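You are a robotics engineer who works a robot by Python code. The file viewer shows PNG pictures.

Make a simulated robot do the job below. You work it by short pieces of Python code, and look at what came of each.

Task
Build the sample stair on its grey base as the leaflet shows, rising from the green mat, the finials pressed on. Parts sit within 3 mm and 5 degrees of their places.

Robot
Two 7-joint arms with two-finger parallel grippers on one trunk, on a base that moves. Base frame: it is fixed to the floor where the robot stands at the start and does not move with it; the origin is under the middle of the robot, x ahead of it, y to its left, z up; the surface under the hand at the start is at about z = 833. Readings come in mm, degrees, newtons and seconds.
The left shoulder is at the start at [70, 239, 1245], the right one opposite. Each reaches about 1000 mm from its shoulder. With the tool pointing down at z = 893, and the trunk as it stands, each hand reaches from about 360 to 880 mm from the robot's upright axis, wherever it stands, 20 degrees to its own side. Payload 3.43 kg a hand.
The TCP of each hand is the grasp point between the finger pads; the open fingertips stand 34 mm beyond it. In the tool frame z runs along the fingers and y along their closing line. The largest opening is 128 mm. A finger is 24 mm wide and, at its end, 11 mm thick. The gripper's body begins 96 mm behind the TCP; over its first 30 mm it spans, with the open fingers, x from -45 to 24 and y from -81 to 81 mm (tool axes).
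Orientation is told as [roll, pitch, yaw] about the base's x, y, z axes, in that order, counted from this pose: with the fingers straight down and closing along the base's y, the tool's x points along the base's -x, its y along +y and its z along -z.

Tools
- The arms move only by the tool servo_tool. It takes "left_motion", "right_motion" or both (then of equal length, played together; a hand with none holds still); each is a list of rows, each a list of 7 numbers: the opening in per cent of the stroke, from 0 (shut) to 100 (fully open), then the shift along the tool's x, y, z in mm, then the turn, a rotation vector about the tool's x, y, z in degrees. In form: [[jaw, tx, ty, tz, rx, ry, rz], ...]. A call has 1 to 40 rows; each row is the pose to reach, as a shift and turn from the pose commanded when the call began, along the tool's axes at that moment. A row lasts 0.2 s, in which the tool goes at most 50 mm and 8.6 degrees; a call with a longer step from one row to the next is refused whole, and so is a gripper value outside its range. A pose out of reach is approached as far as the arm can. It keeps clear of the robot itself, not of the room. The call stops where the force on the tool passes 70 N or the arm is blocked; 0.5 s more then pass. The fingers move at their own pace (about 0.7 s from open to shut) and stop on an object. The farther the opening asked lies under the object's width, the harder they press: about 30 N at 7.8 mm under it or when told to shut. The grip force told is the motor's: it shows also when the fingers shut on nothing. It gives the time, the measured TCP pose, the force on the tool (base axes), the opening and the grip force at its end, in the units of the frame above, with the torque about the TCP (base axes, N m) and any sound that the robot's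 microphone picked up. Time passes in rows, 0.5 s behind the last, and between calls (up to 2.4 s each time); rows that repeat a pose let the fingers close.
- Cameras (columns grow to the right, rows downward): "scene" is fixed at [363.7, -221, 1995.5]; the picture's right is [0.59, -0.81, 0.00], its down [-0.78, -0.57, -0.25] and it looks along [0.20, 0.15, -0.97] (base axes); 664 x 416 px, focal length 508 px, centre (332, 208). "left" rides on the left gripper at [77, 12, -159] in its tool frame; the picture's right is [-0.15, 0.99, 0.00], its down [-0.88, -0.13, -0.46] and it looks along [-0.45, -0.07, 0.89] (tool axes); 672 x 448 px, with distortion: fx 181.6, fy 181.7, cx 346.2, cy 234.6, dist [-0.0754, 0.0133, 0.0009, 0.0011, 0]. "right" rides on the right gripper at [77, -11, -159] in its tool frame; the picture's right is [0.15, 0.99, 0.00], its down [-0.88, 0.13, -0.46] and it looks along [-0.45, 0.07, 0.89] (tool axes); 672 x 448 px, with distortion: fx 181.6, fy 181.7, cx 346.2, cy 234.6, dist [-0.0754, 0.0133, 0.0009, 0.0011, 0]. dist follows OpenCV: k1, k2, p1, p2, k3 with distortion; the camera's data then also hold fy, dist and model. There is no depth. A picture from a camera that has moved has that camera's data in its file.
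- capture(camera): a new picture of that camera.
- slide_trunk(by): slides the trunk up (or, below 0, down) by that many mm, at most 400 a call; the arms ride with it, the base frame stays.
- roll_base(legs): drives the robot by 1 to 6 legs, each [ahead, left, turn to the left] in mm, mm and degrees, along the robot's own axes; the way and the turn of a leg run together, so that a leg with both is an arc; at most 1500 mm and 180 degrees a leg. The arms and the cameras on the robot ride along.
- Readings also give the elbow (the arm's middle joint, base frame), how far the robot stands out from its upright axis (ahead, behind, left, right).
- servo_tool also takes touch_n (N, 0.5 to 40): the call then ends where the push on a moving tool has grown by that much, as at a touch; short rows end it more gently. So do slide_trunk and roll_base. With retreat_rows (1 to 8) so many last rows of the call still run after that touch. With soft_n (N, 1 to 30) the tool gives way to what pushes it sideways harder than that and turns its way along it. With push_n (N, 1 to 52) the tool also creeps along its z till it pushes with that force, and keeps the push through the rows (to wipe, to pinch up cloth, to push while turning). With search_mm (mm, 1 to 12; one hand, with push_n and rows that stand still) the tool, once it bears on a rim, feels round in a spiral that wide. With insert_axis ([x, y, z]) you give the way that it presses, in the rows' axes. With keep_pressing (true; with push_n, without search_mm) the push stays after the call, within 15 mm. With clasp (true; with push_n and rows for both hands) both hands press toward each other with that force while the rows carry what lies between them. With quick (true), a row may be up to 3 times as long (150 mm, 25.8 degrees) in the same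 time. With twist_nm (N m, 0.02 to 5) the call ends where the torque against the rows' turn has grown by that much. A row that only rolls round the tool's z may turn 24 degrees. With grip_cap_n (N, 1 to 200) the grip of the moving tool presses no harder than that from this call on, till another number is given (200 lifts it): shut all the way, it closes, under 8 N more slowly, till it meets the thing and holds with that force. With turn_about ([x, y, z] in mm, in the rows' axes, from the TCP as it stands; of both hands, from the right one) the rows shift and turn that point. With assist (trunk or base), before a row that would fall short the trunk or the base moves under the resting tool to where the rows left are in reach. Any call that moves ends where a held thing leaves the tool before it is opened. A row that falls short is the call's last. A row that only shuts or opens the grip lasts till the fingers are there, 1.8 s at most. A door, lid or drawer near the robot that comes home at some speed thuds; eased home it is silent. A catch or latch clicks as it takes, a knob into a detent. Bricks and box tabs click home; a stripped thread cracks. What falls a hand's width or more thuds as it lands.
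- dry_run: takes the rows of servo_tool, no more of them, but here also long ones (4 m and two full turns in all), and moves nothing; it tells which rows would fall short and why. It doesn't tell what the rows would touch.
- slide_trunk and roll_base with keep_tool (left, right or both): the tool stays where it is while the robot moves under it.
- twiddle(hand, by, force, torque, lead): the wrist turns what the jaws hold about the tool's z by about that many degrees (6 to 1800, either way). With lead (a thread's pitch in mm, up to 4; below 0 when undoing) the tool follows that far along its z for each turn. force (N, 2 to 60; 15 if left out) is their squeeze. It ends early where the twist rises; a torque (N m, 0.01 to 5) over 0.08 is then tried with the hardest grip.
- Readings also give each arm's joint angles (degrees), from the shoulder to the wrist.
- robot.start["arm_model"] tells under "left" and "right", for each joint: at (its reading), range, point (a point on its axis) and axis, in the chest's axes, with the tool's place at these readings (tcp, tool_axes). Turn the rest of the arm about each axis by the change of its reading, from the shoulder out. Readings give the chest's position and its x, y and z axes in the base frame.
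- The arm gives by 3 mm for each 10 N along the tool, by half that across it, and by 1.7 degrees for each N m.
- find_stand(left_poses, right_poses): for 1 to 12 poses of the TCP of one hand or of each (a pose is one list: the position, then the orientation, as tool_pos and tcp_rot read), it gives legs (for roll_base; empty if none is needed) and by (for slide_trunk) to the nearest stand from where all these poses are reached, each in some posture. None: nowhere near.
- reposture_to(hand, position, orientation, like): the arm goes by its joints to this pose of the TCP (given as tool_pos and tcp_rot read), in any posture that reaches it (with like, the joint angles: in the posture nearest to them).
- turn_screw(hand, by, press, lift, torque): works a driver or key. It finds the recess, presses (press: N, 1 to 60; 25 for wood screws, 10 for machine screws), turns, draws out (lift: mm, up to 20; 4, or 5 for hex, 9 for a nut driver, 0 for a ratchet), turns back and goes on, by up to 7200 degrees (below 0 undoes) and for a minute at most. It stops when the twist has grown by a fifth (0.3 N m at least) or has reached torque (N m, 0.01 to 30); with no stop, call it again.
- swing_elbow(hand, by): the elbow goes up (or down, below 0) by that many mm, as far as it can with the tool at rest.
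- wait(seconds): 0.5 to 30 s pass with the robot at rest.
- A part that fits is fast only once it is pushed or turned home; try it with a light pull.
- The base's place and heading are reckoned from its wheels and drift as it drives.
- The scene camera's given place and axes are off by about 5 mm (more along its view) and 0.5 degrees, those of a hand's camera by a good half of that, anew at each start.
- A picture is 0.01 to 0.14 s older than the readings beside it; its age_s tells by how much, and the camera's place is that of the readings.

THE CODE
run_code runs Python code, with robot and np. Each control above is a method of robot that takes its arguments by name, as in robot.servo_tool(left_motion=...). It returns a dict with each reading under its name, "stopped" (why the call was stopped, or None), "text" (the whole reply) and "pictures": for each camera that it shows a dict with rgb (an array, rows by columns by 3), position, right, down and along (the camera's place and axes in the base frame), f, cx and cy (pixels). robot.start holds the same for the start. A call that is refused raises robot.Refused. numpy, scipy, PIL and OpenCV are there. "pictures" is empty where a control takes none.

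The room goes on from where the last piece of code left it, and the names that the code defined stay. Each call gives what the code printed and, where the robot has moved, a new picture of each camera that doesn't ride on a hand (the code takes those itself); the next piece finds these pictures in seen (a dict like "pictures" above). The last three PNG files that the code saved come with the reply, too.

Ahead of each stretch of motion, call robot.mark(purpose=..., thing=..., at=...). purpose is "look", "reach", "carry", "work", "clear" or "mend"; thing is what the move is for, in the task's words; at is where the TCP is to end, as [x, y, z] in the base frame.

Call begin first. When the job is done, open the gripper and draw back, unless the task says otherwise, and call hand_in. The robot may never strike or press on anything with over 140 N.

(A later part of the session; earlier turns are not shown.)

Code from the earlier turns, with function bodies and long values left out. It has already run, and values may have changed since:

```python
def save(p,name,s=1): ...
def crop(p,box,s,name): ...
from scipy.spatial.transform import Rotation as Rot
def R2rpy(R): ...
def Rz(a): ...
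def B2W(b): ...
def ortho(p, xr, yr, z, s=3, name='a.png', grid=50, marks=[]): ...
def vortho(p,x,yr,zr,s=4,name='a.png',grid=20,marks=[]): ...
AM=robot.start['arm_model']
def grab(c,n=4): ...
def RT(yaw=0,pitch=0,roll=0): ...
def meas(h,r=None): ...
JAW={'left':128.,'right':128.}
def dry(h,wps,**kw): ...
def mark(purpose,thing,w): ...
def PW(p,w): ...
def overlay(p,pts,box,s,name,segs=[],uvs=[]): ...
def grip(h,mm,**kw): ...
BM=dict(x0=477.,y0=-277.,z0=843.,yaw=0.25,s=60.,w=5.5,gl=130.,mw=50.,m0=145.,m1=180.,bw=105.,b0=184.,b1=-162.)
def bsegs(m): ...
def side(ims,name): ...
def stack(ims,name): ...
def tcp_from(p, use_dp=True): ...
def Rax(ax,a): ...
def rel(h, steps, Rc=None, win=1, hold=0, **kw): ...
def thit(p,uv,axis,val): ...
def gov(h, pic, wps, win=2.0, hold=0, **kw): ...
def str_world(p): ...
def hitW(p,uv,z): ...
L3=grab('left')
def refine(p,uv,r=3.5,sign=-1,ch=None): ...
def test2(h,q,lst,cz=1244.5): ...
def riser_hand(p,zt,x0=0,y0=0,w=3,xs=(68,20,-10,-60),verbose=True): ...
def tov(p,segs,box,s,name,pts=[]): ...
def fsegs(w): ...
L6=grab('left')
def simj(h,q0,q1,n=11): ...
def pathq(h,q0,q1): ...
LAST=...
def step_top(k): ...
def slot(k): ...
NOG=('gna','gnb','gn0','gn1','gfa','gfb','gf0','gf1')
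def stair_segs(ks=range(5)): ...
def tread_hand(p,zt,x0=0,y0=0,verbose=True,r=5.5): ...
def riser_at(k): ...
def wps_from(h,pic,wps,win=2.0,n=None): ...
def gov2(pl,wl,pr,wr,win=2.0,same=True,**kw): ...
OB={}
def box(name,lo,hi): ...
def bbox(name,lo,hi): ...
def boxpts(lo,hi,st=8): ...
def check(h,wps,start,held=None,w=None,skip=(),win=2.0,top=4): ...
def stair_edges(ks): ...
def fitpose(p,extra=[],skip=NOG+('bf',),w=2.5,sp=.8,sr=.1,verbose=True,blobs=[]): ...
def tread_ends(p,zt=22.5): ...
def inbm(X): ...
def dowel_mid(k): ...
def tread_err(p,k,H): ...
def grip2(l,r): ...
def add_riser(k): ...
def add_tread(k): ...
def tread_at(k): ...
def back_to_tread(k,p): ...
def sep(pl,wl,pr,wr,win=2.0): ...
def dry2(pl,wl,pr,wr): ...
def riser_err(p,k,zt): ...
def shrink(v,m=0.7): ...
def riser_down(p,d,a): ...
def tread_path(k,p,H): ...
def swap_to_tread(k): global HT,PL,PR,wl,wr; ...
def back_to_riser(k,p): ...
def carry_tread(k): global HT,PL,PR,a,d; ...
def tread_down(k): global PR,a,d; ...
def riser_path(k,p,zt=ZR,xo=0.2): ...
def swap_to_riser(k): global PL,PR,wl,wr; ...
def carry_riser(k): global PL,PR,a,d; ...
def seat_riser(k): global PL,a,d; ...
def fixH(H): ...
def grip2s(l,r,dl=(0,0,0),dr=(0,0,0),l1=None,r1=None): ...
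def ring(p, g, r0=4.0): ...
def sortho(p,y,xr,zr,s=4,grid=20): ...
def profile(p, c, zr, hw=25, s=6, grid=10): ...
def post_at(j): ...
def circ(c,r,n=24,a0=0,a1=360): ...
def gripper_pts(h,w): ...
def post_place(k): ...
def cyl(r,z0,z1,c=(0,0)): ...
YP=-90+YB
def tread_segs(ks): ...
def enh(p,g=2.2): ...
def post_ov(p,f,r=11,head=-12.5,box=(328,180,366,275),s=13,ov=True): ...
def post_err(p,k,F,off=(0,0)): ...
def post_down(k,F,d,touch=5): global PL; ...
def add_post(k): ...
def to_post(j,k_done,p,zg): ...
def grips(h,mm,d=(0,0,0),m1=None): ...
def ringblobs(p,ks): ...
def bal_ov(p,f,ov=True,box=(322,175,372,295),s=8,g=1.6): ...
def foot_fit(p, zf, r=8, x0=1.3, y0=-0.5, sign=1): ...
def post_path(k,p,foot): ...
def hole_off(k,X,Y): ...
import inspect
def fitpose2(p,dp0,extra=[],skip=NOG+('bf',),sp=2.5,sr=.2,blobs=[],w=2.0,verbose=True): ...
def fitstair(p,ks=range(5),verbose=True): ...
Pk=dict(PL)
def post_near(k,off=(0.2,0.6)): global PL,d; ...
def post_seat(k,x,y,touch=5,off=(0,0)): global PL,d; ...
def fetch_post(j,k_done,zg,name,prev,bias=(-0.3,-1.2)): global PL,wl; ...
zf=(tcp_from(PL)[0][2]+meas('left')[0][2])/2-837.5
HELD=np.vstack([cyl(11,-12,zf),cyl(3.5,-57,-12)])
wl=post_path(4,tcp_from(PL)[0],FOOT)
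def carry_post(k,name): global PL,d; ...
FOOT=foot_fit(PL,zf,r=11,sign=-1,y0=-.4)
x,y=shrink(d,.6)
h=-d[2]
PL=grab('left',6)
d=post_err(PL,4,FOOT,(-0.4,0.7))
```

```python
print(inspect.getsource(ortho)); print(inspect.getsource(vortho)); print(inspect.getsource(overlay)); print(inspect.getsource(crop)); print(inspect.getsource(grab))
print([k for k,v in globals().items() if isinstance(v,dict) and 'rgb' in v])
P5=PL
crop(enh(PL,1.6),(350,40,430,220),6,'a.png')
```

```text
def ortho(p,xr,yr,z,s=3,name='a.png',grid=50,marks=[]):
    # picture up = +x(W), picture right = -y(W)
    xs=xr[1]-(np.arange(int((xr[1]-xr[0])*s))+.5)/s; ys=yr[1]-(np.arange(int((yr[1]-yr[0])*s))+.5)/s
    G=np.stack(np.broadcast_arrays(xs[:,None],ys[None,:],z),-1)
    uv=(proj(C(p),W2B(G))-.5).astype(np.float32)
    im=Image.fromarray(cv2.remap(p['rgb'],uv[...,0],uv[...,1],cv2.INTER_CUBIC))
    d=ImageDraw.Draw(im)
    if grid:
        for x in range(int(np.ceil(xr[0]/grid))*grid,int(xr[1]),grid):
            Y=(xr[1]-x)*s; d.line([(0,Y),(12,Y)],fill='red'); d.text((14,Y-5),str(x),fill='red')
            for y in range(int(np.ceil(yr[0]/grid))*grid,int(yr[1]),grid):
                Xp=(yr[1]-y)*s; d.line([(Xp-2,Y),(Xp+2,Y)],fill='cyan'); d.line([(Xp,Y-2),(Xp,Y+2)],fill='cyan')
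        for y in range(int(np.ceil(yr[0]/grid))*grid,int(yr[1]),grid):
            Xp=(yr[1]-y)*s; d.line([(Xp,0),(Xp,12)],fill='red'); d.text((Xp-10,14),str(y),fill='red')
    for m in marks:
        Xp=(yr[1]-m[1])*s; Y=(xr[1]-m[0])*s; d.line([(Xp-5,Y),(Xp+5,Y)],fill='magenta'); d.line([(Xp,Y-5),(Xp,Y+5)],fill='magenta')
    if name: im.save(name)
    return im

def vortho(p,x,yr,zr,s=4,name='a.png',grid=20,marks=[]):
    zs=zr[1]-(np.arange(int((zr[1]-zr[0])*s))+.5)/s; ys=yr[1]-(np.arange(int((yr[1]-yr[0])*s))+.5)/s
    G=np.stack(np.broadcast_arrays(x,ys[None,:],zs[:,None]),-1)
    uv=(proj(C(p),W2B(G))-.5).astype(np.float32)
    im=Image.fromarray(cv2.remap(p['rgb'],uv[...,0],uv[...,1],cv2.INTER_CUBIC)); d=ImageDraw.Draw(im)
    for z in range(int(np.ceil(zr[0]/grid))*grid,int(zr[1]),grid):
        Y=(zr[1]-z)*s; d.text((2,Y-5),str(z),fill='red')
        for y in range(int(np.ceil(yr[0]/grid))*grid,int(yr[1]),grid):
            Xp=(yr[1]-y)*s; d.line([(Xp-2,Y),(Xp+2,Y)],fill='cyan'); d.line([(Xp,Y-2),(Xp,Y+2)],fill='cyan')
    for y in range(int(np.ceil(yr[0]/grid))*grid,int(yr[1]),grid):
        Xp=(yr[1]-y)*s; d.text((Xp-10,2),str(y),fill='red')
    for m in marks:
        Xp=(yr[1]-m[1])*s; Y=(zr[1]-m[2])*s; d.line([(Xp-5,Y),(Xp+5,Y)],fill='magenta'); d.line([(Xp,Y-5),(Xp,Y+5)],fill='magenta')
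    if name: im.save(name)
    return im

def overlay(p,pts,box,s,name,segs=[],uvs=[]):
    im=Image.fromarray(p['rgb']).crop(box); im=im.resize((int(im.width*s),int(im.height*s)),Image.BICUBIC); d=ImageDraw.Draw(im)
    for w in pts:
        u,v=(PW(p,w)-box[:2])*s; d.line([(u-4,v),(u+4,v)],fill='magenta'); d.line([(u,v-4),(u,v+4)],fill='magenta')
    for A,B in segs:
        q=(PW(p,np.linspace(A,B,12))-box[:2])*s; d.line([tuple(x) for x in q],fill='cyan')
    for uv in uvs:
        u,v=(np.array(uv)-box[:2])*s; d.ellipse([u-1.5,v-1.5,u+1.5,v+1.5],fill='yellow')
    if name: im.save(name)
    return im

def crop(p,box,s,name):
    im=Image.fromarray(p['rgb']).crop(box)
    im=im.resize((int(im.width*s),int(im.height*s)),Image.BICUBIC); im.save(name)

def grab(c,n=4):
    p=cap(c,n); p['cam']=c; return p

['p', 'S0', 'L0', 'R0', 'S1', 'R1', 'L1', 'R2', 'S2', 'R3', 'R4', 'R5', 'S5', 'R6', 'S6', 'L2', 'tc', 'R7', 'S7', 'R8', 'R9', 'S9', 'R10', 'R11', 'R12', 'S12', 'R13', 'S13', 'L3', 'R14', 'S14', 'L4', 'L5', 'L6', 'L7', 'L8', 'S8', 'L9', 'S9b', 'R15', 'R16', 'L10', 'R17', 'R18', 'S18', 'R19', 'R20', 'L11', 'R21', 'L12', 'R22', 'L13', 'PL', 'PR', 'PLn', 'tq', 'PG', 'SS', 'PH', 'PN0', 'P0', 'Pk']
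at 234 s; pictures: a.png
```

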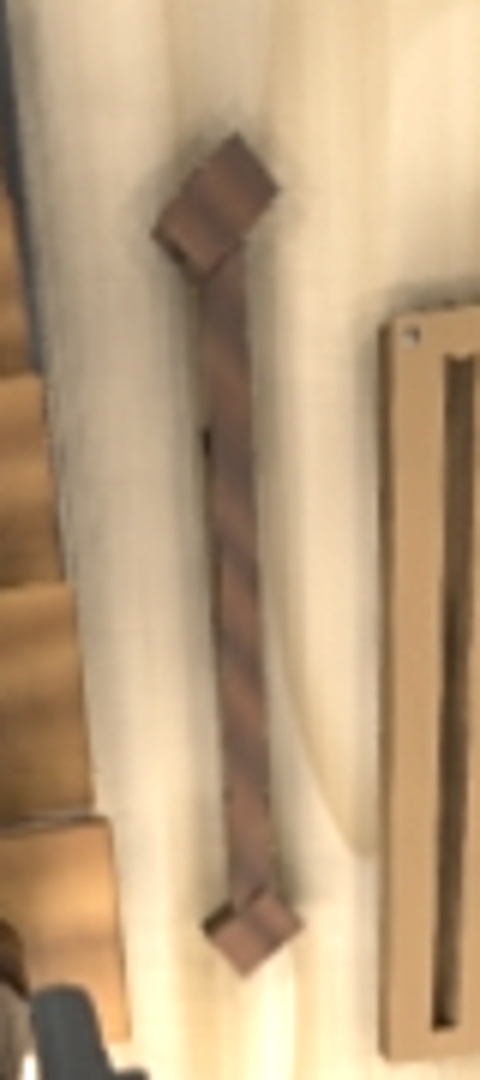

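```python
PL=grab('left',12); fitstair(PL); P5=PL
ims=[ortho(enh(p,1.5),(615,680),(-470,-150),848,4,None,grid=20) for p in (P5,Pk)]
stack(ims,'a.png')
for n in ['L0','L1','L2','L3','L4','L5','L6','L7','L8','L9','L10','L11','L12','L13','R0','R1','R2','R3','R4','R5','R6','R7','R8','R9','R10','R11','R12','R13','R14','R15','R16','R17','R18','R19','R20','R21','R22']:
    p=globals()[n]; c=B2W(p['position']); print(n,np.round(c),np.round(PW(p,np.array([646,-309,840.]))),np.round(PW(p,np.array([830,0,950.]))))
```

```text
dp [-0.21  2.38  0.96  0.    0.08  0.02] n 38 med 0.10 TCP [ 536.94 -379.89 1141.45] [  0.04   0.19 -89.85]
L0 [ 490.  269. 1311.] [207. 266.] [305. 305.]
L1 [ 419.  138. 1311.] [217. 246.] [319. 308.]
L2 [ 420.  141. 1311.] [217. 246.] [318. 308.]
L3 [ 375.   -3. 1085.] [219. 312.] [380. 411.]
L4 [ 371.   -0. 1039.] [207. 332.] [384. 442.]
L5 [ 373.   -0. 1039.] [207. 332.] [384. 442.]
L6 [ 391.  -23. 1295.] [265. 250.] [376. 313.]
L7 [ 401.  191. 1269.] [196. 260.] [300. 326.]
L8 [ 399. -147. 1101.] [283. 293.] [454. 388.]
L9 [ 399. -145. 1057.] [275. 311.] [465. 418.]
L10 [ 372.   47. 1039.] [184. 334.] [355. 447.]
L11 [ 374.   48. 1038.] [184. 334.] [355. 448.]
L12 [ 398. -199. 1138.] [311. 278.] [470. 365.]
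L13 [ 400. -197. 1091.] [307. 295.] [484. 390.]
R0 [ 401. -200. 1270.] [315. 245.] [436. 315.]
R1 [ 450. -338. 1269.] [345. 227.] [447. 320.]
R2 [ 719. -329. 1257.] [311. 127.] [ 763. -868.]
R3 [ 720. -326. 1125.] [295. 120.] [ 29165560. -64446066.]
R4 [ 721. -326. 1125.] [294. 120.] [ 31873167. -70623989.]
R5 [ 407. -241. 1162.] [466. 205.] [ 5974. -2861.]
R6 [ 405. -239. 1134.] [473. 214.] [13442. -6473.]
R7 [ 406. -233. 1127.] [477. 210.] [ 41546. -20422.]
R8 [ 406. -234. 1126.] [477. 211.] [ 39997. -19636.]
R9 [ 791. -327. 1234.] [273. 121.] [  860. -2065.]
R10 [ 795. -326. 1125.] [239. 113.] [ 2.61e+08 -1.15e+09]
R11 [ 790. -325. 1125.] [242. 113.] [ 1.93e+08 -7.83e+08]
R12 [ 525. -244. 1153.] [408. 198.] [ 3681. -2360.]
R13 [ 528. -237. 1129.] [411. 202.] [ 14258. -10026.]
R14 [ 401. -581. 1093.] [1337. -877.] [-10000.  24740.]
R15 [ 401. -582. 1093.] [1346. -891.] [-10000.  24737.]
R16 [ 403. -582. 1027.] [ 31216. -31719.] [-10000.   2098.]
R17 [ 405. -581. 1026.] [ 33418. -33979.] [-10000.   2008.]
R18 [ 397. -180. 1117.] [261. 272.] [398. 393.]
R19 [ 401. -178. 1101.] [257. 276.] [401. 401.]
R20 [ 400. -181. 1072.] [251. 288.] [406. 419.]
R21 [ 398. -182. 1073.] [252. 287.] [406. 417.]
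R22 [ 491. -576. 1027.] [ 16002. -23627.] [-10000.   1595.]
at 234 s; pictures: a.png
```

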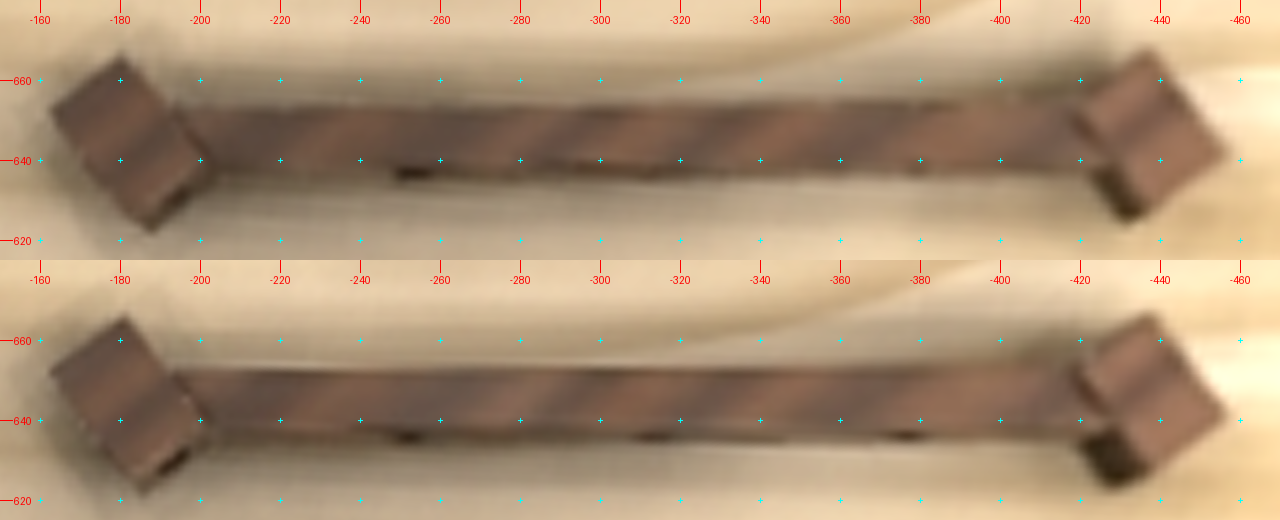

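```python
SS=grab('scene',16)
crop(SS,(210,0,410,140),7,'a.png')
crop(enh(L6,1.0),(290,215,460,345),7,'b.png')
crop(enh(L3,1.0),(250,250,520,448),5,'c.png')
```

```text
at 234 s; pictures: a.png, b.png, c.png
```

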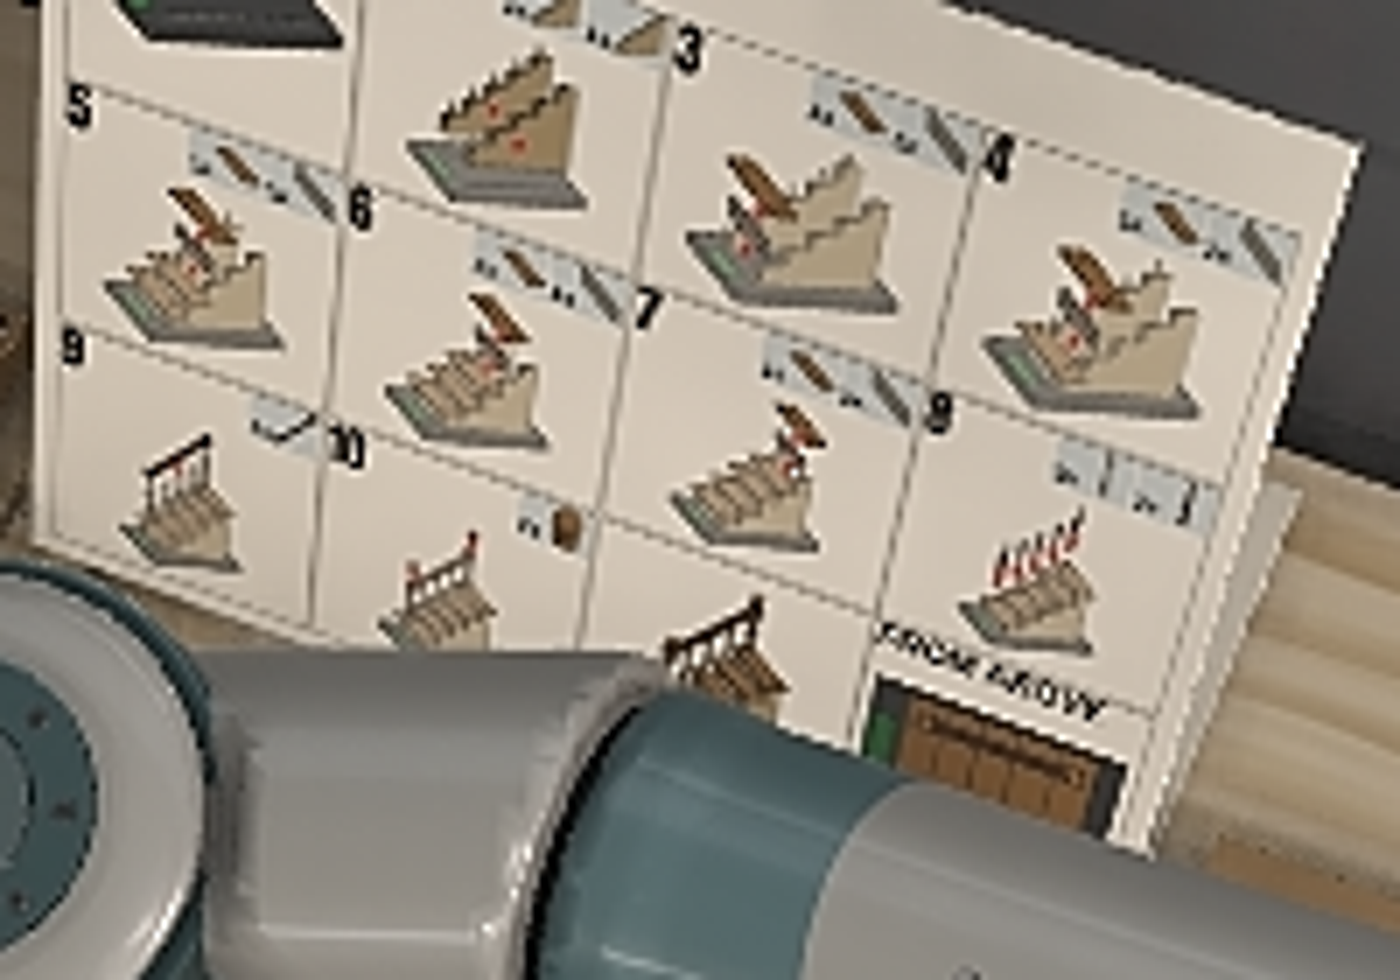

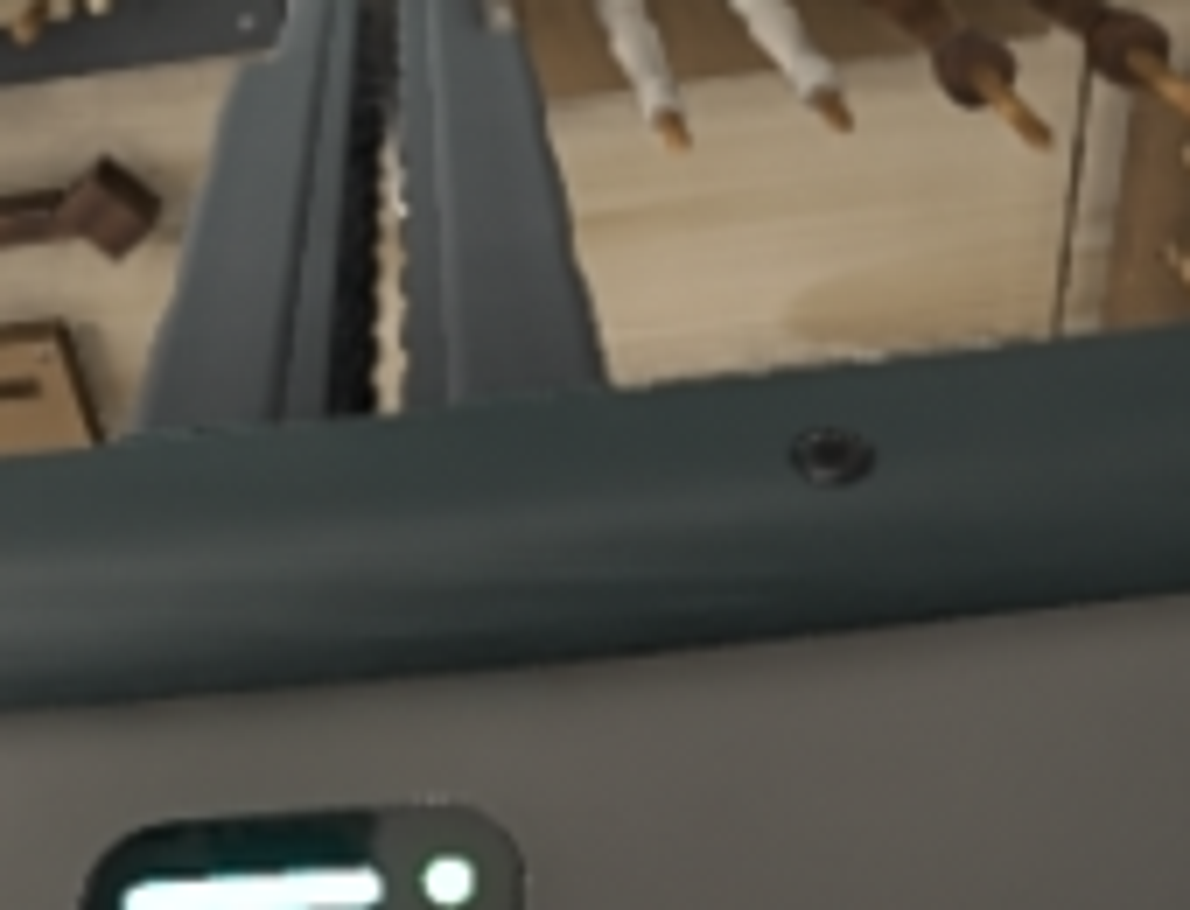

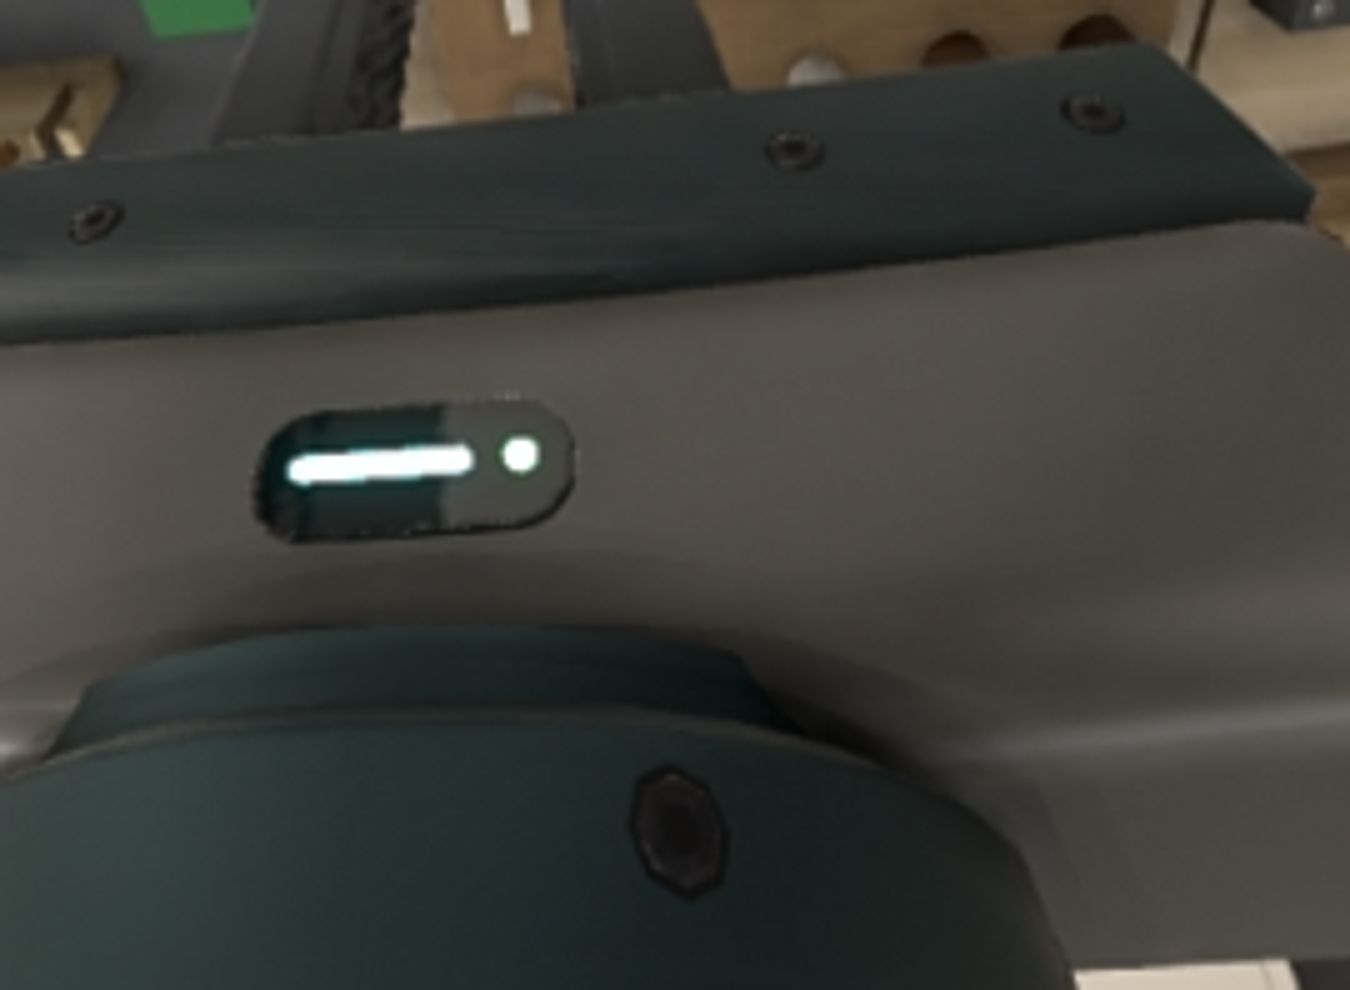

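```python
ims=[]
for n in ['R10','R9','R5','R12','L12']:
    p=globals()[n]
    try: ims.append(ortho(enh(p,1.8),(615,680),(-470,-150),836,4,None,grid=20))
    except Exception as e: print(n,e)
stack(ims,'a.png')
```

```text
at 234 s; pictures: a.png
```

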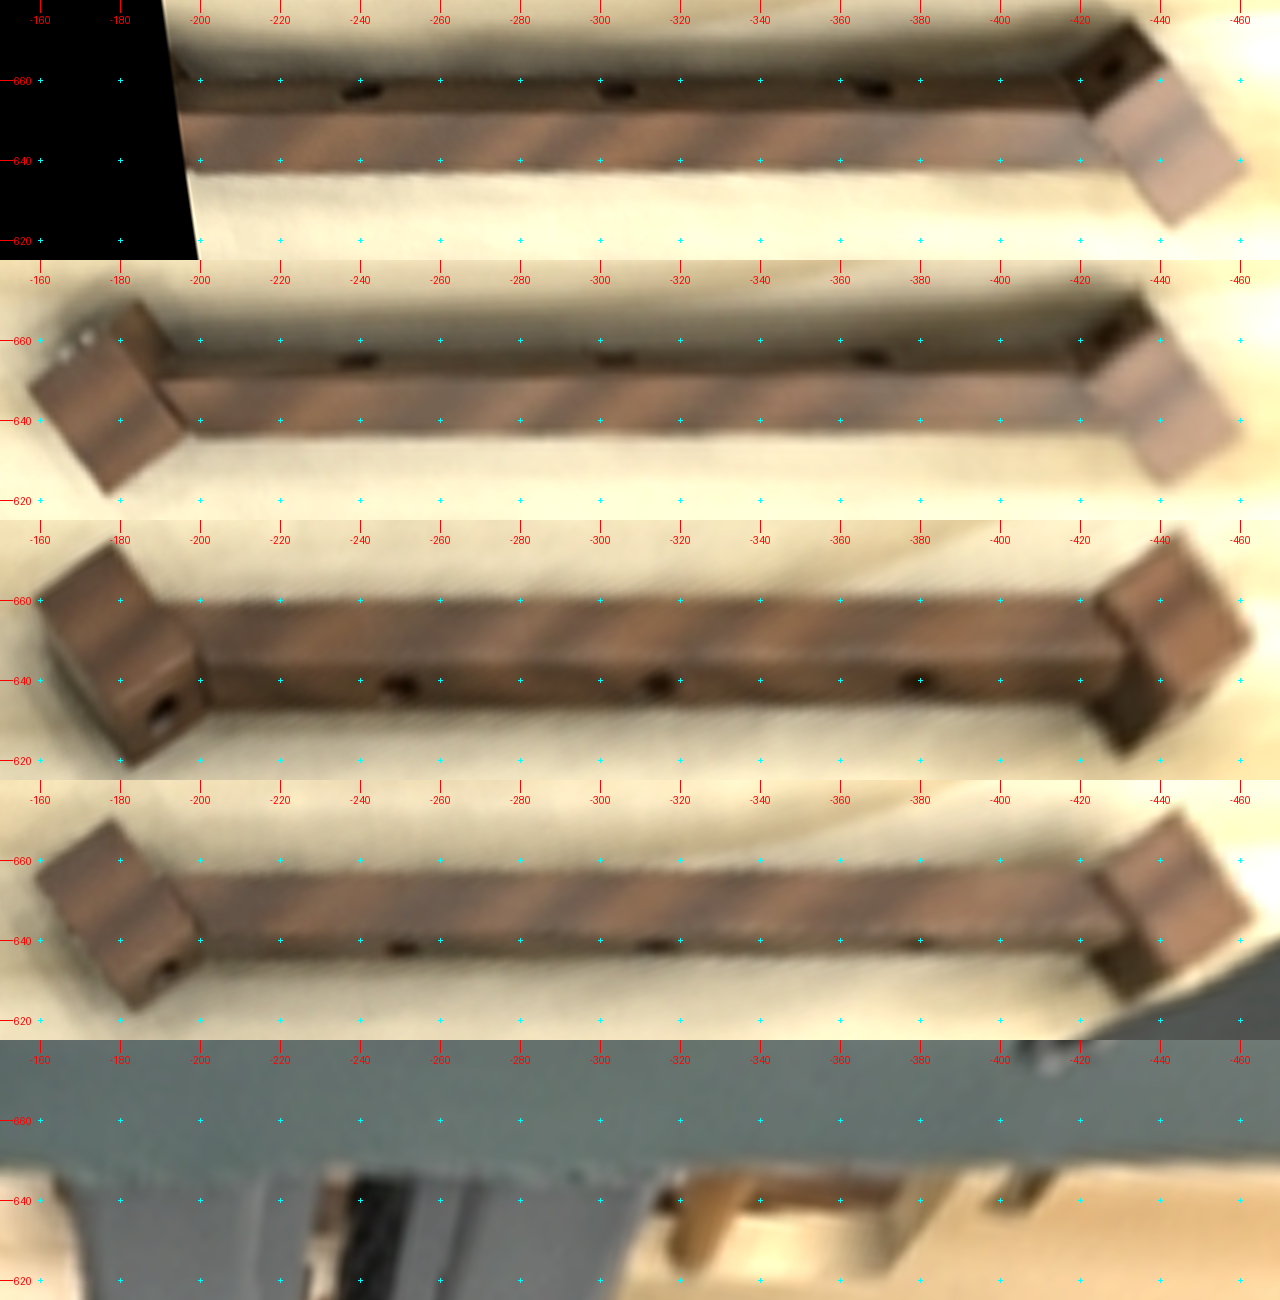

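```python
add_post(4)
print(AM['left']['range'],AM['right']['range'])
qL=np.array(LAST['left_joint angles']); qR=np.array(LAST['right_joint angles']); print(qL,qR)
SL=np.degrees(np.arctan2(38,52)); c_,s_=np.cos(np.radians(SL)),np.sin(np.radians(SL))
def RH(yaw=0):
    h=np.array([c_,0,s_]); n=np.array([-s_,0,c_]); return Rz(yaw)@np.c_[-h,-n,[0,-1,0]]
print(np.linalg.det(RH()))
from scipy.spatial.transform import Slerp
def interp(a,b,n):
    S=Slerp([0,1],Rot.from_matrix([a[1],b[1]])); return [(np.round(np.array(a[0])*(1-t)+np.array(b[0])*t),S(t).as_matrix()) for t in np.linspace(0,1,n+1)[1:]]
Rp=Rax('y',3)@RT(YP); print(Rp[:,2])
pk=np.array([646.,-232,862])
for cen in ([680,-420,1150],[680,-420,1230],[660,-400,1260]):
    print('---',cen); tl=np.array(cen)+RH()@[77,0,-26]
    L=[((537,-380,1243),RT(YP)),((640,-280,1200),Rp),((646,-232,1000),Rp),(pk,Rp),(pk+[15,0,150],Rp)]; L+=interp(L[-1],(tl,RH()),4)
    test2('left',qL,L); test2('right',qR,[(np.array(cen)+[0,0,20],0)])
```

```text
[[-66.0, 170.0], [-23.0, 147.0], [-147.0, 147.0], [2.0, 144.0], [-164.0, 164.0], [-115.0, 115.0], [-172.0, 172.0]] [[-66.0, 170.0], [-23.0, 147.0], [-147.0, 147.0], [2.0, 144.0], [-164.0, 164.0], [-115.0, 115.0], [-172.0, 172.0]]
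[103.1  -0.9 -85.3  87.6 102.7 -95.1  -0.5] [ 114.3   49.5  -99.7   85.3  -75.5  100.3 -144.6]
0.9999999999999999
[-0.05  0.   -1.  ]
--- [680, -420, 1150]
(537, -380, 1243) [ 110.   -3.  -80.   79.  109. -102.   -5.] 0.0 elbow [ 478.  -57. 1399.]
(640, -280, 1200) [ 105.    6.  -84.   71.  105. -103.  -22.] 0.0 elbow [ 494.    9. 1359.]
(646, -232, 1000) [ 90.  14. -91.  82.  93. -90. -21.] 0.0 elbow [ 504.   69. 1244.]
[ 646. -232.  862.] [ 79.  13. -97.  78.  85. -80. -24.] 0.0 elbow [ 498.   58. 1165.]
[ 661. -232. 1012.] [ 91.  13. -91.  79.  94. -91. -24.] 0.0 elbow [ 505.   61. 1251.]
[ 650. -272. 1035.] [ 85.  17. -81.  78. 104. -83. -19.] 0.0 elbow [ 499.   89. 1217.]
[ 639. -313. 1058.] [ 77.  20. -73.  81. 112. -71. -13.] 0.0 elbow [ 486.  114. 1165.]
[ 629. -354. 1081.] [ 67.  21. -65.  86. 118. -54.  -8.] 0.0 elbow [ 463.  125. 1099.]
[ 618. -394. 1105.] [ 55.  19. -59.  93. 120. -35.  -5.] 0.0 elbow [ 429.  110. 1022.]
[ 680 -420 1170] [ 110.   29.  -99.   82.  -73.   94. -128.] 0.0 elbow [ 448. -664. 1373.]
--- [680, -420, 1230]
(537, -380, 1243) [ 110.   -3.  -80.   79.  109. -102.   -5.] 0.0 elbow [ 478.  -57. 1399.]
(640, -280, 1200) [ 105.    6.  -84.   71.  105. -103.  -22.] 0.0 elbow [ 494.    9. 1359.]
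(646, -232, 1000) [ 90.  14. -91.  82.  93. -90. -21.] 0.0 elbow [ 504.   69. 1244.]
[ 646. -232.  862.] [ 79.  13. -97.  78.  85. -80. -24.] 0.0 elbow [ 498.   58. 1165.]
[ 661. -232. 1012.] [ 91.  13. -91.  79.  94. -91. -24.] 0.0 elbow [ 505.   61. 1251.]
[ 650. -272. 1055.] [ 87.  17. -81.  78. 105. -84. -19.] 0.0 elbow [ 499.   89. 1228.]
[ 639. -313. 1098.] [ 80.  20. -72.  81. 114. -72. -11.] 0.0 elbow [ 490.  113. 1188.]
[ 629. -354. 1141.] [ 72.  22. -64.  88. 119. -55.  -3.] 0.0 elbow [ 474.  126. 1134.]
[ 618. -394. 1185.] [ 63.  20. -60.  96. 119. -32.   6.] 0.0 elbow [ 456.  119. 1077.]
[ 680 -420 1250] [ 115.   27.  -97.   75.  -69.  101. -131.] 0.0 elbow [ 440. -647. 1413.]
--- [660, -400, 1260]
(537, -380, 1243) [ 110.   -3.  -80.   79.  109. -102.   -5.] 0.0 elbow [ 478.  -57. 1399.]
(640, -280, 1200) [ 105.    6.  -84.   71.  105. -103.  -22.] 0.0 elbow [ 494.    9. 1359.]
(646, -232, 1000) [ 90.  14. -91.  82.  93. -90. -21.] 0.0 elbow [ 504.   69. 1244.]
[ 646. -232.  862.] [ 79.  13. -97.  78.  85. -80. -24.] 0.0 elbow [ 498.   58. 1165.]
[ 661. -232. 1012.] [ 91.  13. -91.  79.  94. -91. -24.] 0.0 elbow [ 505.   61. 1251.]
[ 645. -268. 1063.] [ 87.  18. -80.  79. 106. -84. -18.] 0.0 elbow [ 498.   95. 1233.]
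[ 629. -303. 1113.] [ 81.  22. -71.  84. 115. -73.  -9.] 0.0 elbow [ 487.  126. 1196.]
[ 614. -338. 1164.] [ 74.  24. -64.  92. 120. -55.   0.] 0.0 elbow [ 470.  146. 1147.]
[ 598. -374. 1215.] [ 66.  24. -61. 102. 118. -30.  12.] 0.0 elbow [ 456.  146. 1100.]
[ 660 -400 1280] [ 118.   25.  -96.   76.  -67.  102. -128.] 0.0 elbow [ 434. -638. 1432.]
at 234 s; pictures: none, as the robot has not moved
```

```python
Rp=Rax('y',2.5)@RT(YP)
bar=np.array([646.1,-232,836]); pk=bar-Rp@[1.3,-0.4,26]; print(pk)
p=tcp_from(PL)[0]
JAW0=JAW['left']; JAW['left']=46
wl=[([p[0],p[1],1250],RT(YP),46,32),([620,-330,1240],None,44,42),([pk[0]+8,pk[1]-10,1120],Rp,42,42),(pk+[4,0,90],None,40,42),(pk+[3,0,42],None,40,25)]
check('left',wl,tcp_from(PL),top=8); check('left',[(pk,Rp,40,5)],(pk+[0,0,42],Rp),top=8,w=40); dry('left',wl,start=tcp_from(PL))
JAW['left']=JAW0
```

```text
[ 647.64 -233.3   861.96]
18 rows; [(9.9, 4.75, ('hand', 'pin4')), (11.5, 0.0, ('hand', 'post4')), (23.9, 17.75, ('hand', 'tread3')), (27.3, 18.0, ('hand', 'rail')), (28.6, 18.0, ('hand', 'railb0')), (35.8, 18.0, ('hand', 'srack')), (38.2, 1.0, ('hand', 'vase3')), (38.6, 18.0, ('hand', 'tread2'))]
11 rows; [(2.6, 11.0, ('hand', 'table')), (11.1, 11.0, ('hand', 'rail')), (12.4, 8.5, ('hand', 'tread2')), (17.4, 11.0, ('hand', 'srack')), (18.2, 10.5, ('hand', 'railb0')), (21.2, 6.75, ('hand', 'tread3')), (27.4, 11.0, ('hand', 'base')), (31.5, 11.0, ('hand', 'riser2'))]
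18 every row is in reach
at 234 s; pictures: scene
```

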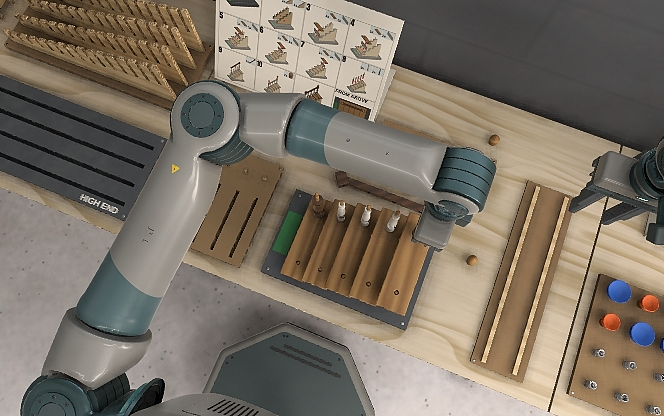

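```python
mark('clear','upper newel',post_place(4)+[0,0,210]); grip('left',46)
PL=grab('left',6); fitstair(PL); p=tcp_from(PL)[0]
wl=[([p[0],p[1],1256],RT(YP),46,32),([620,-330,1244],None,44,42),([pk[0]+8,pk[1]-10,1120],Rp,42,42),(pk+[4,0,90],None,40,42),(pk+[3,0,42],None,40,25)]
mark('reach','handrail',pk); gov('left',PL,wl)
PL=grab('left',8); print(tcp_from(PL)[0],R2rpy(tcp_from(PL)[1])); save(PL,'a.png',2)
```

```text
left W [ 537.75 -375.8  1141.1 ] [ -0.1   0.3 -89.9] F [ 0.29  0.34 -0.6 ] T [-0.01 -0.01  0.  ] w 45.7 g 0.0 q [103.  -1. -85.  88. 103. -95.  -1.]
stopped: None | t 234.7 | chest z 1242.9
  > left joints allow a turn about the tool's z of: [170.0, -200.0]
dp [-1.19  2.82 -0.06 -0.04  0.    0.02] n 35 med 0.10 TCP [ 536.58 -379.09 1141.8 ] [  0.08   0.23 -89.88]
left W [ 651.28 -230.82  902.5 ] [ -2.6   0.2 -89.7] F [-0.24  0.27 -0.1 ] T [ 0.03  0.01 -0.01] w 40.5 g 0.2 q [ 84.  13. -97.  80.  88. -82. -22.]
stopped: None | t 238.7 | chest z 1245.4
  > left joints allow a turn about the tool's z of: [140.0, -190.0]
[ 653.09 -230.26  903.78] [ -2.6    0.23 -89.72]
at 239 s; pictures: scene, a.png
```

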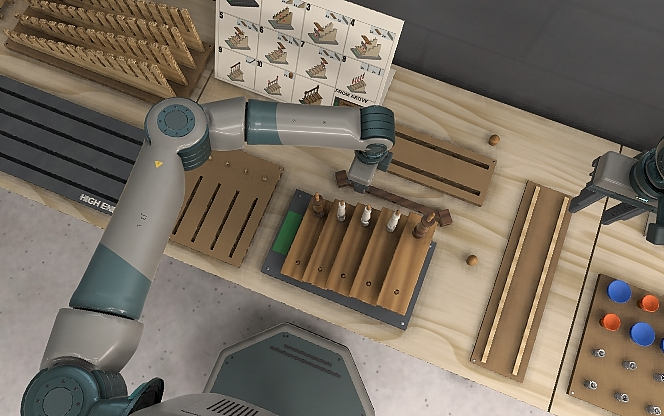

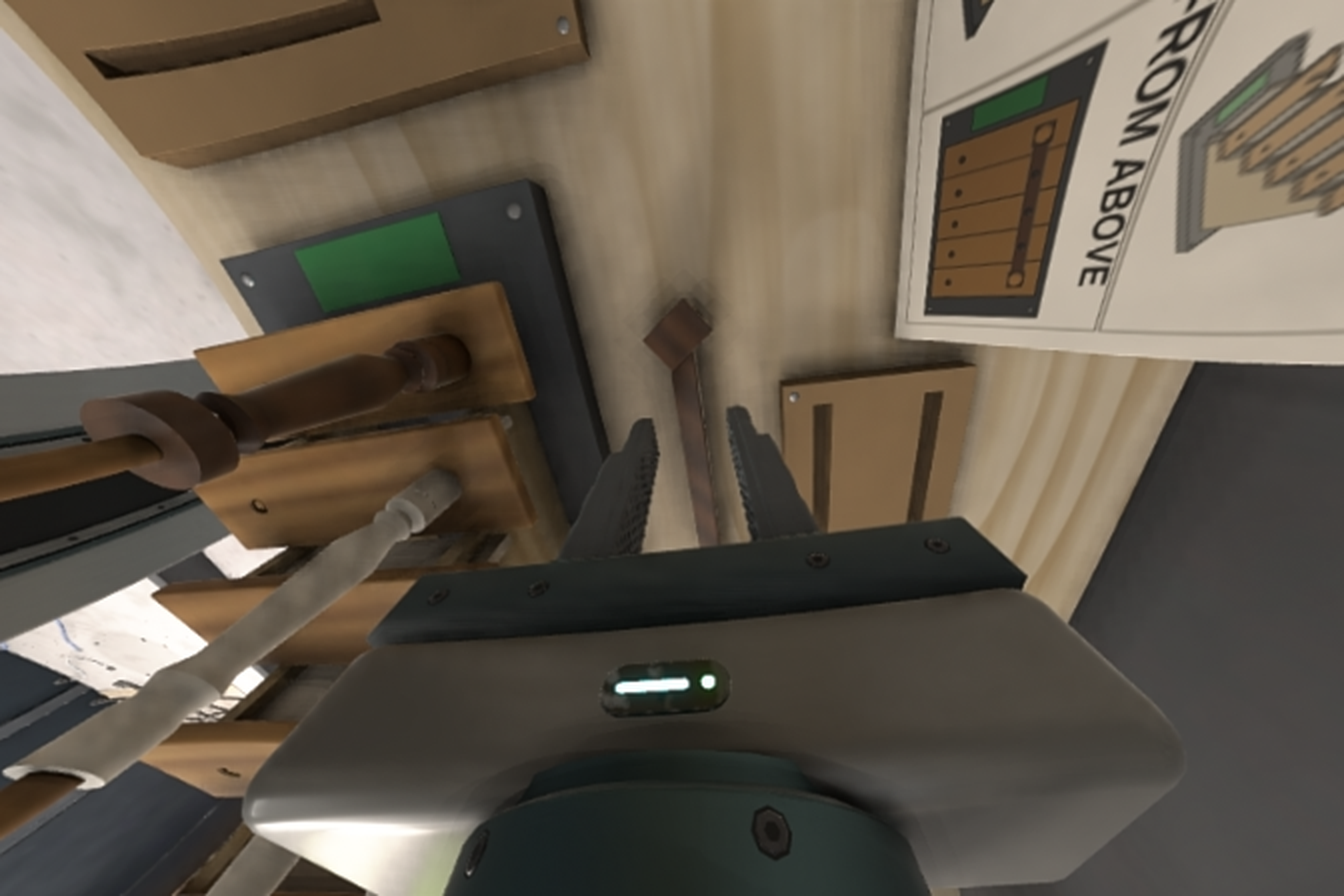

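```python
fitpose(PL,[],skip=NOG,sp=2,sr=.15,w=3.5)
# rail frame: X along the run (uphill +), Y lateral, Z along the holes
BH=np.array([11.7,12,15.]); hv=np.array([c_,0,s_]); nv=np.array([-s_,0,c_]); ev=np.array([0,1.,0])
def rail_segs(holes=True):
    S=[]
    for s in (-1,1):
        c=s*np.array([104,0,76.])
        for ax in range(3):
            o=[a for a in range(3) if a!=ax]
            for a in (-1,1):
                for b in (-1,1):
                    v=np.zeros(3); v[o[0]]=a*BH[o[0]]; v[o[1]]=b*BH[o[1]]; e=np.zeros(3); e[ax]=BH[ax]; S.append((c+v-e,c+v+e))
        if holes: S+=circ(c+[0,0,15],4.2,12)
    for a in (-1,1):
        for b in (-1,1): S.append((-114*hv+a*7*nv+b*8*ev,114*hv+a*7*nv+b*8*ev))
    if holes:
        for k in (-1,0,1):
            t=np.linspace(0,2*np.pi,13); q=np.c_[52*k+4.2*np.cos(t),4.2*np.sin(t),0*t]; q[:,2]=q[:,0]*38/52+7/c_; S+=[(q[i],q[i+1]) for i in range(12)]
    return S
def xf(S,c,R): return [(c+R@a,c+R@b) for a,b in S]
# on the table: uphill = -y, bar normal (top) = -x
def rail_R(h,n): return np.c_[h,np.cross(n,h),n]@np.c_[hv,np.cross(nv,hv),nv].T
Rr=Rz(.35)@rail_R(np.array([0,-1.,0]),np.array([-1.,0,0])); cr_=np.array([646.5,-309.2,836]); print(Rr)
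overlay(enh(PL,1.5),[],(300,135,400,285),8,'a.png',segs=xf(rail_segs(False),cr_,Rr))
overlay(PL,[],(90,60,340,300),4,'b.png',segs=tread_segs(range(0,2))+[s[:2] for kk,s in bsegs(BM).items() if kk[0] in 'mb'],uvs=PL['uvs'])
```

```text
dp [-0.97  3.28 -0.84 -0.36  0.19 -0.04] n 40 med 0.15 TCP [ 652.35 -233.7   906.54] [ -2.5   -0.14 -89.58]
[[ 0.59  0.   -0.8 ]
 [-0.8   0.   -0.59]
 [ 0.    1.    0.  ]]
at 239 s; pictures: a.png, b.png
```

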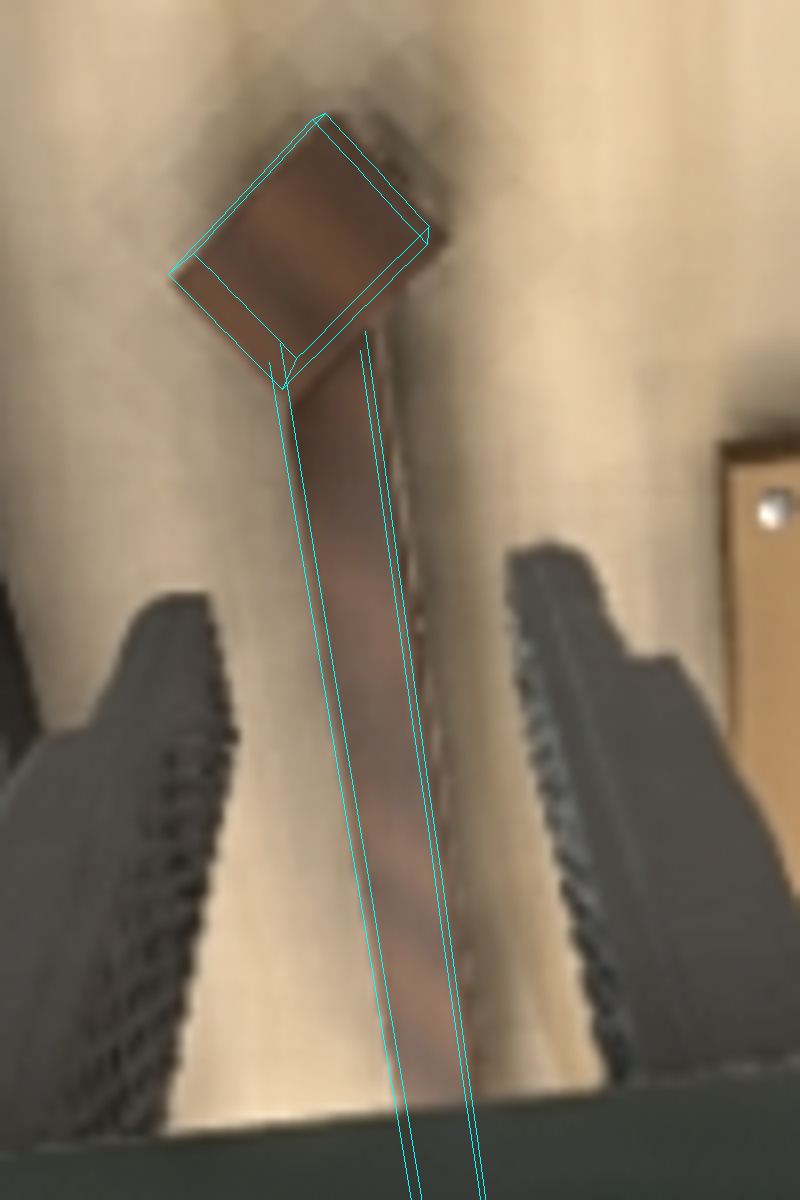

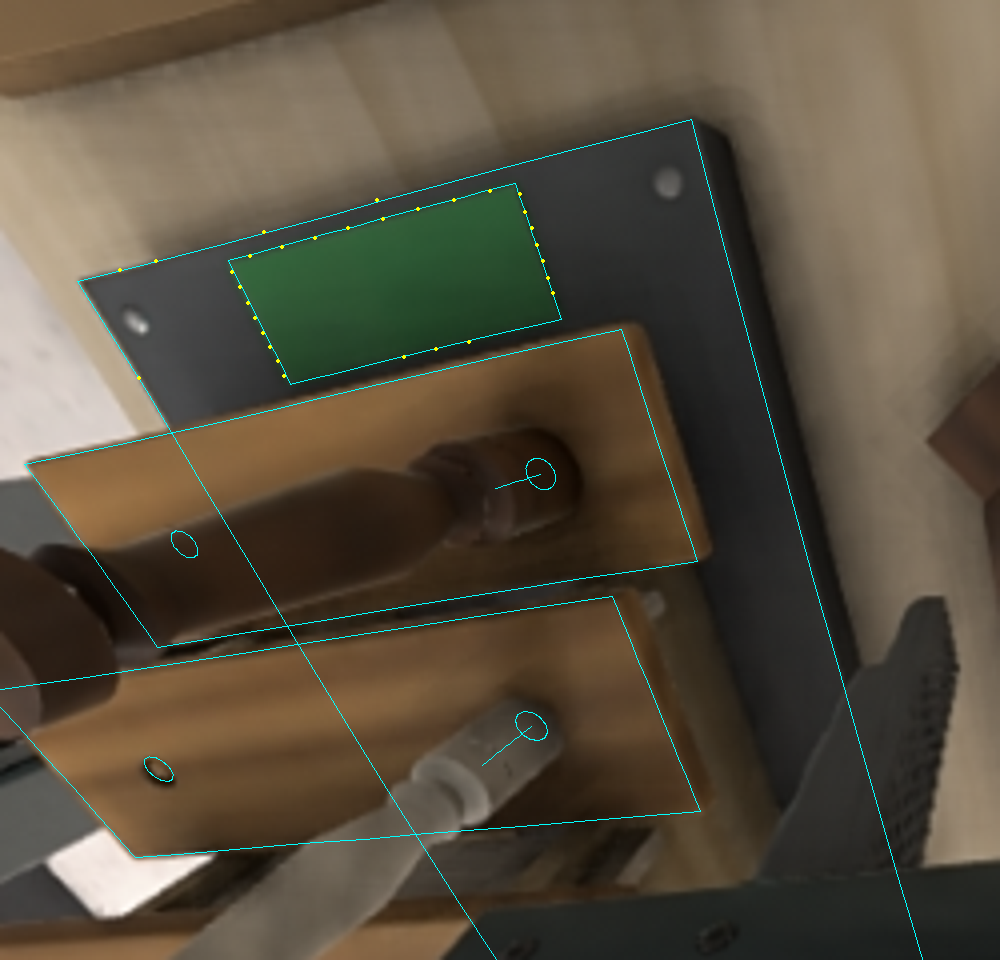

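```python
rel('left',[((-2.8,0,-25),None,38,9),((-2.8,0,-41.5),None,34,5)],Rc=tcp_from(PL)[1],touch_n=6)
PL=grab('left',8); fitpose(PL,[],skip=NOG,sp=2,sr=.15,w=3.5)
def in_tool(p,c,R):
    pt,Rt=tcp_from(p); return Rt.T@(c-pt),Rt.T@R
cr_=np.array([647.6,-309.7,836]); ct,Rt_=in_tool(PL,cr_,Rr); print(ct,ct+Rt_@hv*(-77))
overlay(enh(PL,1.5),[],(300,135,400,285),8,'a.png',segs=xf(rail_segs(False),cr_,Rr))
```

```text
left W [ 647.88 -231.19  859.9 ] [ -2.7   0.3 -89.7] F [-0.24  1.09 -0.2 ] T [-0.01 -0.01  0.01] w 34.2 g 0.0 q [ 80.  13. -98.  79.  85. -80. -23.]
stopped: None | t 241.3 | chest z 1245.4
  > left joints allow a turn about the tool's z of: [140.0, -200.0]
dp [-1.53  2.28  0.69 -0.12  0.1  -0.07] n 36 med 0.09 TCP [ 648.36 -232.89  861.15] [ -2.71   0.13 -89.41]
[-76.85  -0.37  25.01] [ 0.15 -0.03 25.18]
at 241 s; pictures: scene, a.png
```

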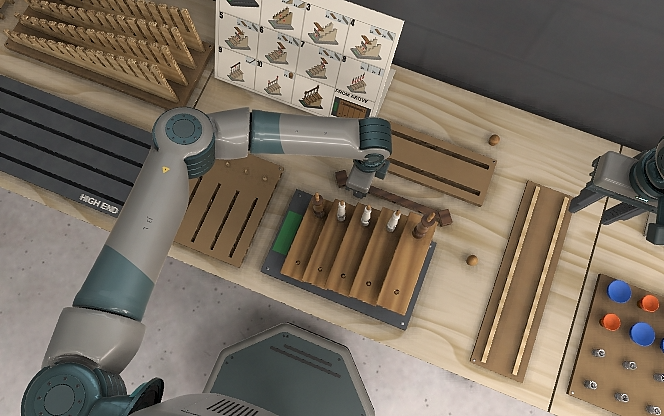

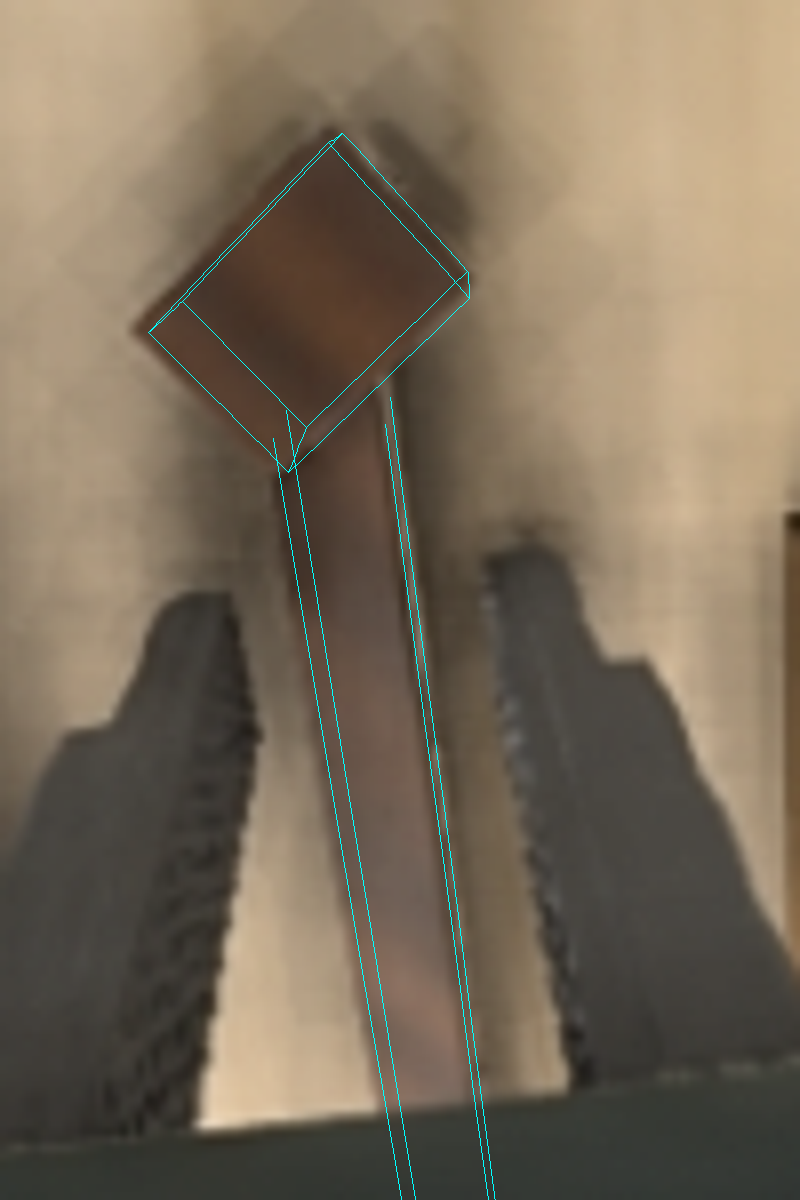

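```python
grip('left',0)
for k in ('rail','railb0','railb1'): OB.pop(k)
PL=grab('left',8); fitpose(PL,[],skip=NOG,sp=2,sr=.15,w=3.5); PG=PL
RtL=rail_R(np.array([-1.,0,0]),np.array([0,-1.,0])); ctL=np.array([-76.5,-0.4,25.5])
side([tov(enh(PL,1.5),xf(rail_segs(False),ctL,RtL),(305,140,390,285),7,None),tov(enh(PL,1.5),[],(305,140,390,285),7,None)],'a.png')
```

```text
left W [ 648.88 -231.34  861.  ] [ -2.6  -0.2 -89.5] F [0.2  0.36 0.2 ] T [ 0.   -0.03 -0.02] w 15.9 g 29.7 q [ 80.  13. -98.  79.  85. -79. -23.]
stopped: None | t 242.7 | chest z 1245.4
  > left joints allow a turn about the tool's z of: [140.0, -200.0]
dp [-1.98  0.62  0.41 -0.03  0.02  0.  ] n 16 med 0.05 TCP [ 648.67 -231.29  861.71] [ -2.54  -0.1  -89.55]
at 243 s; pictures: scene, a.png
```

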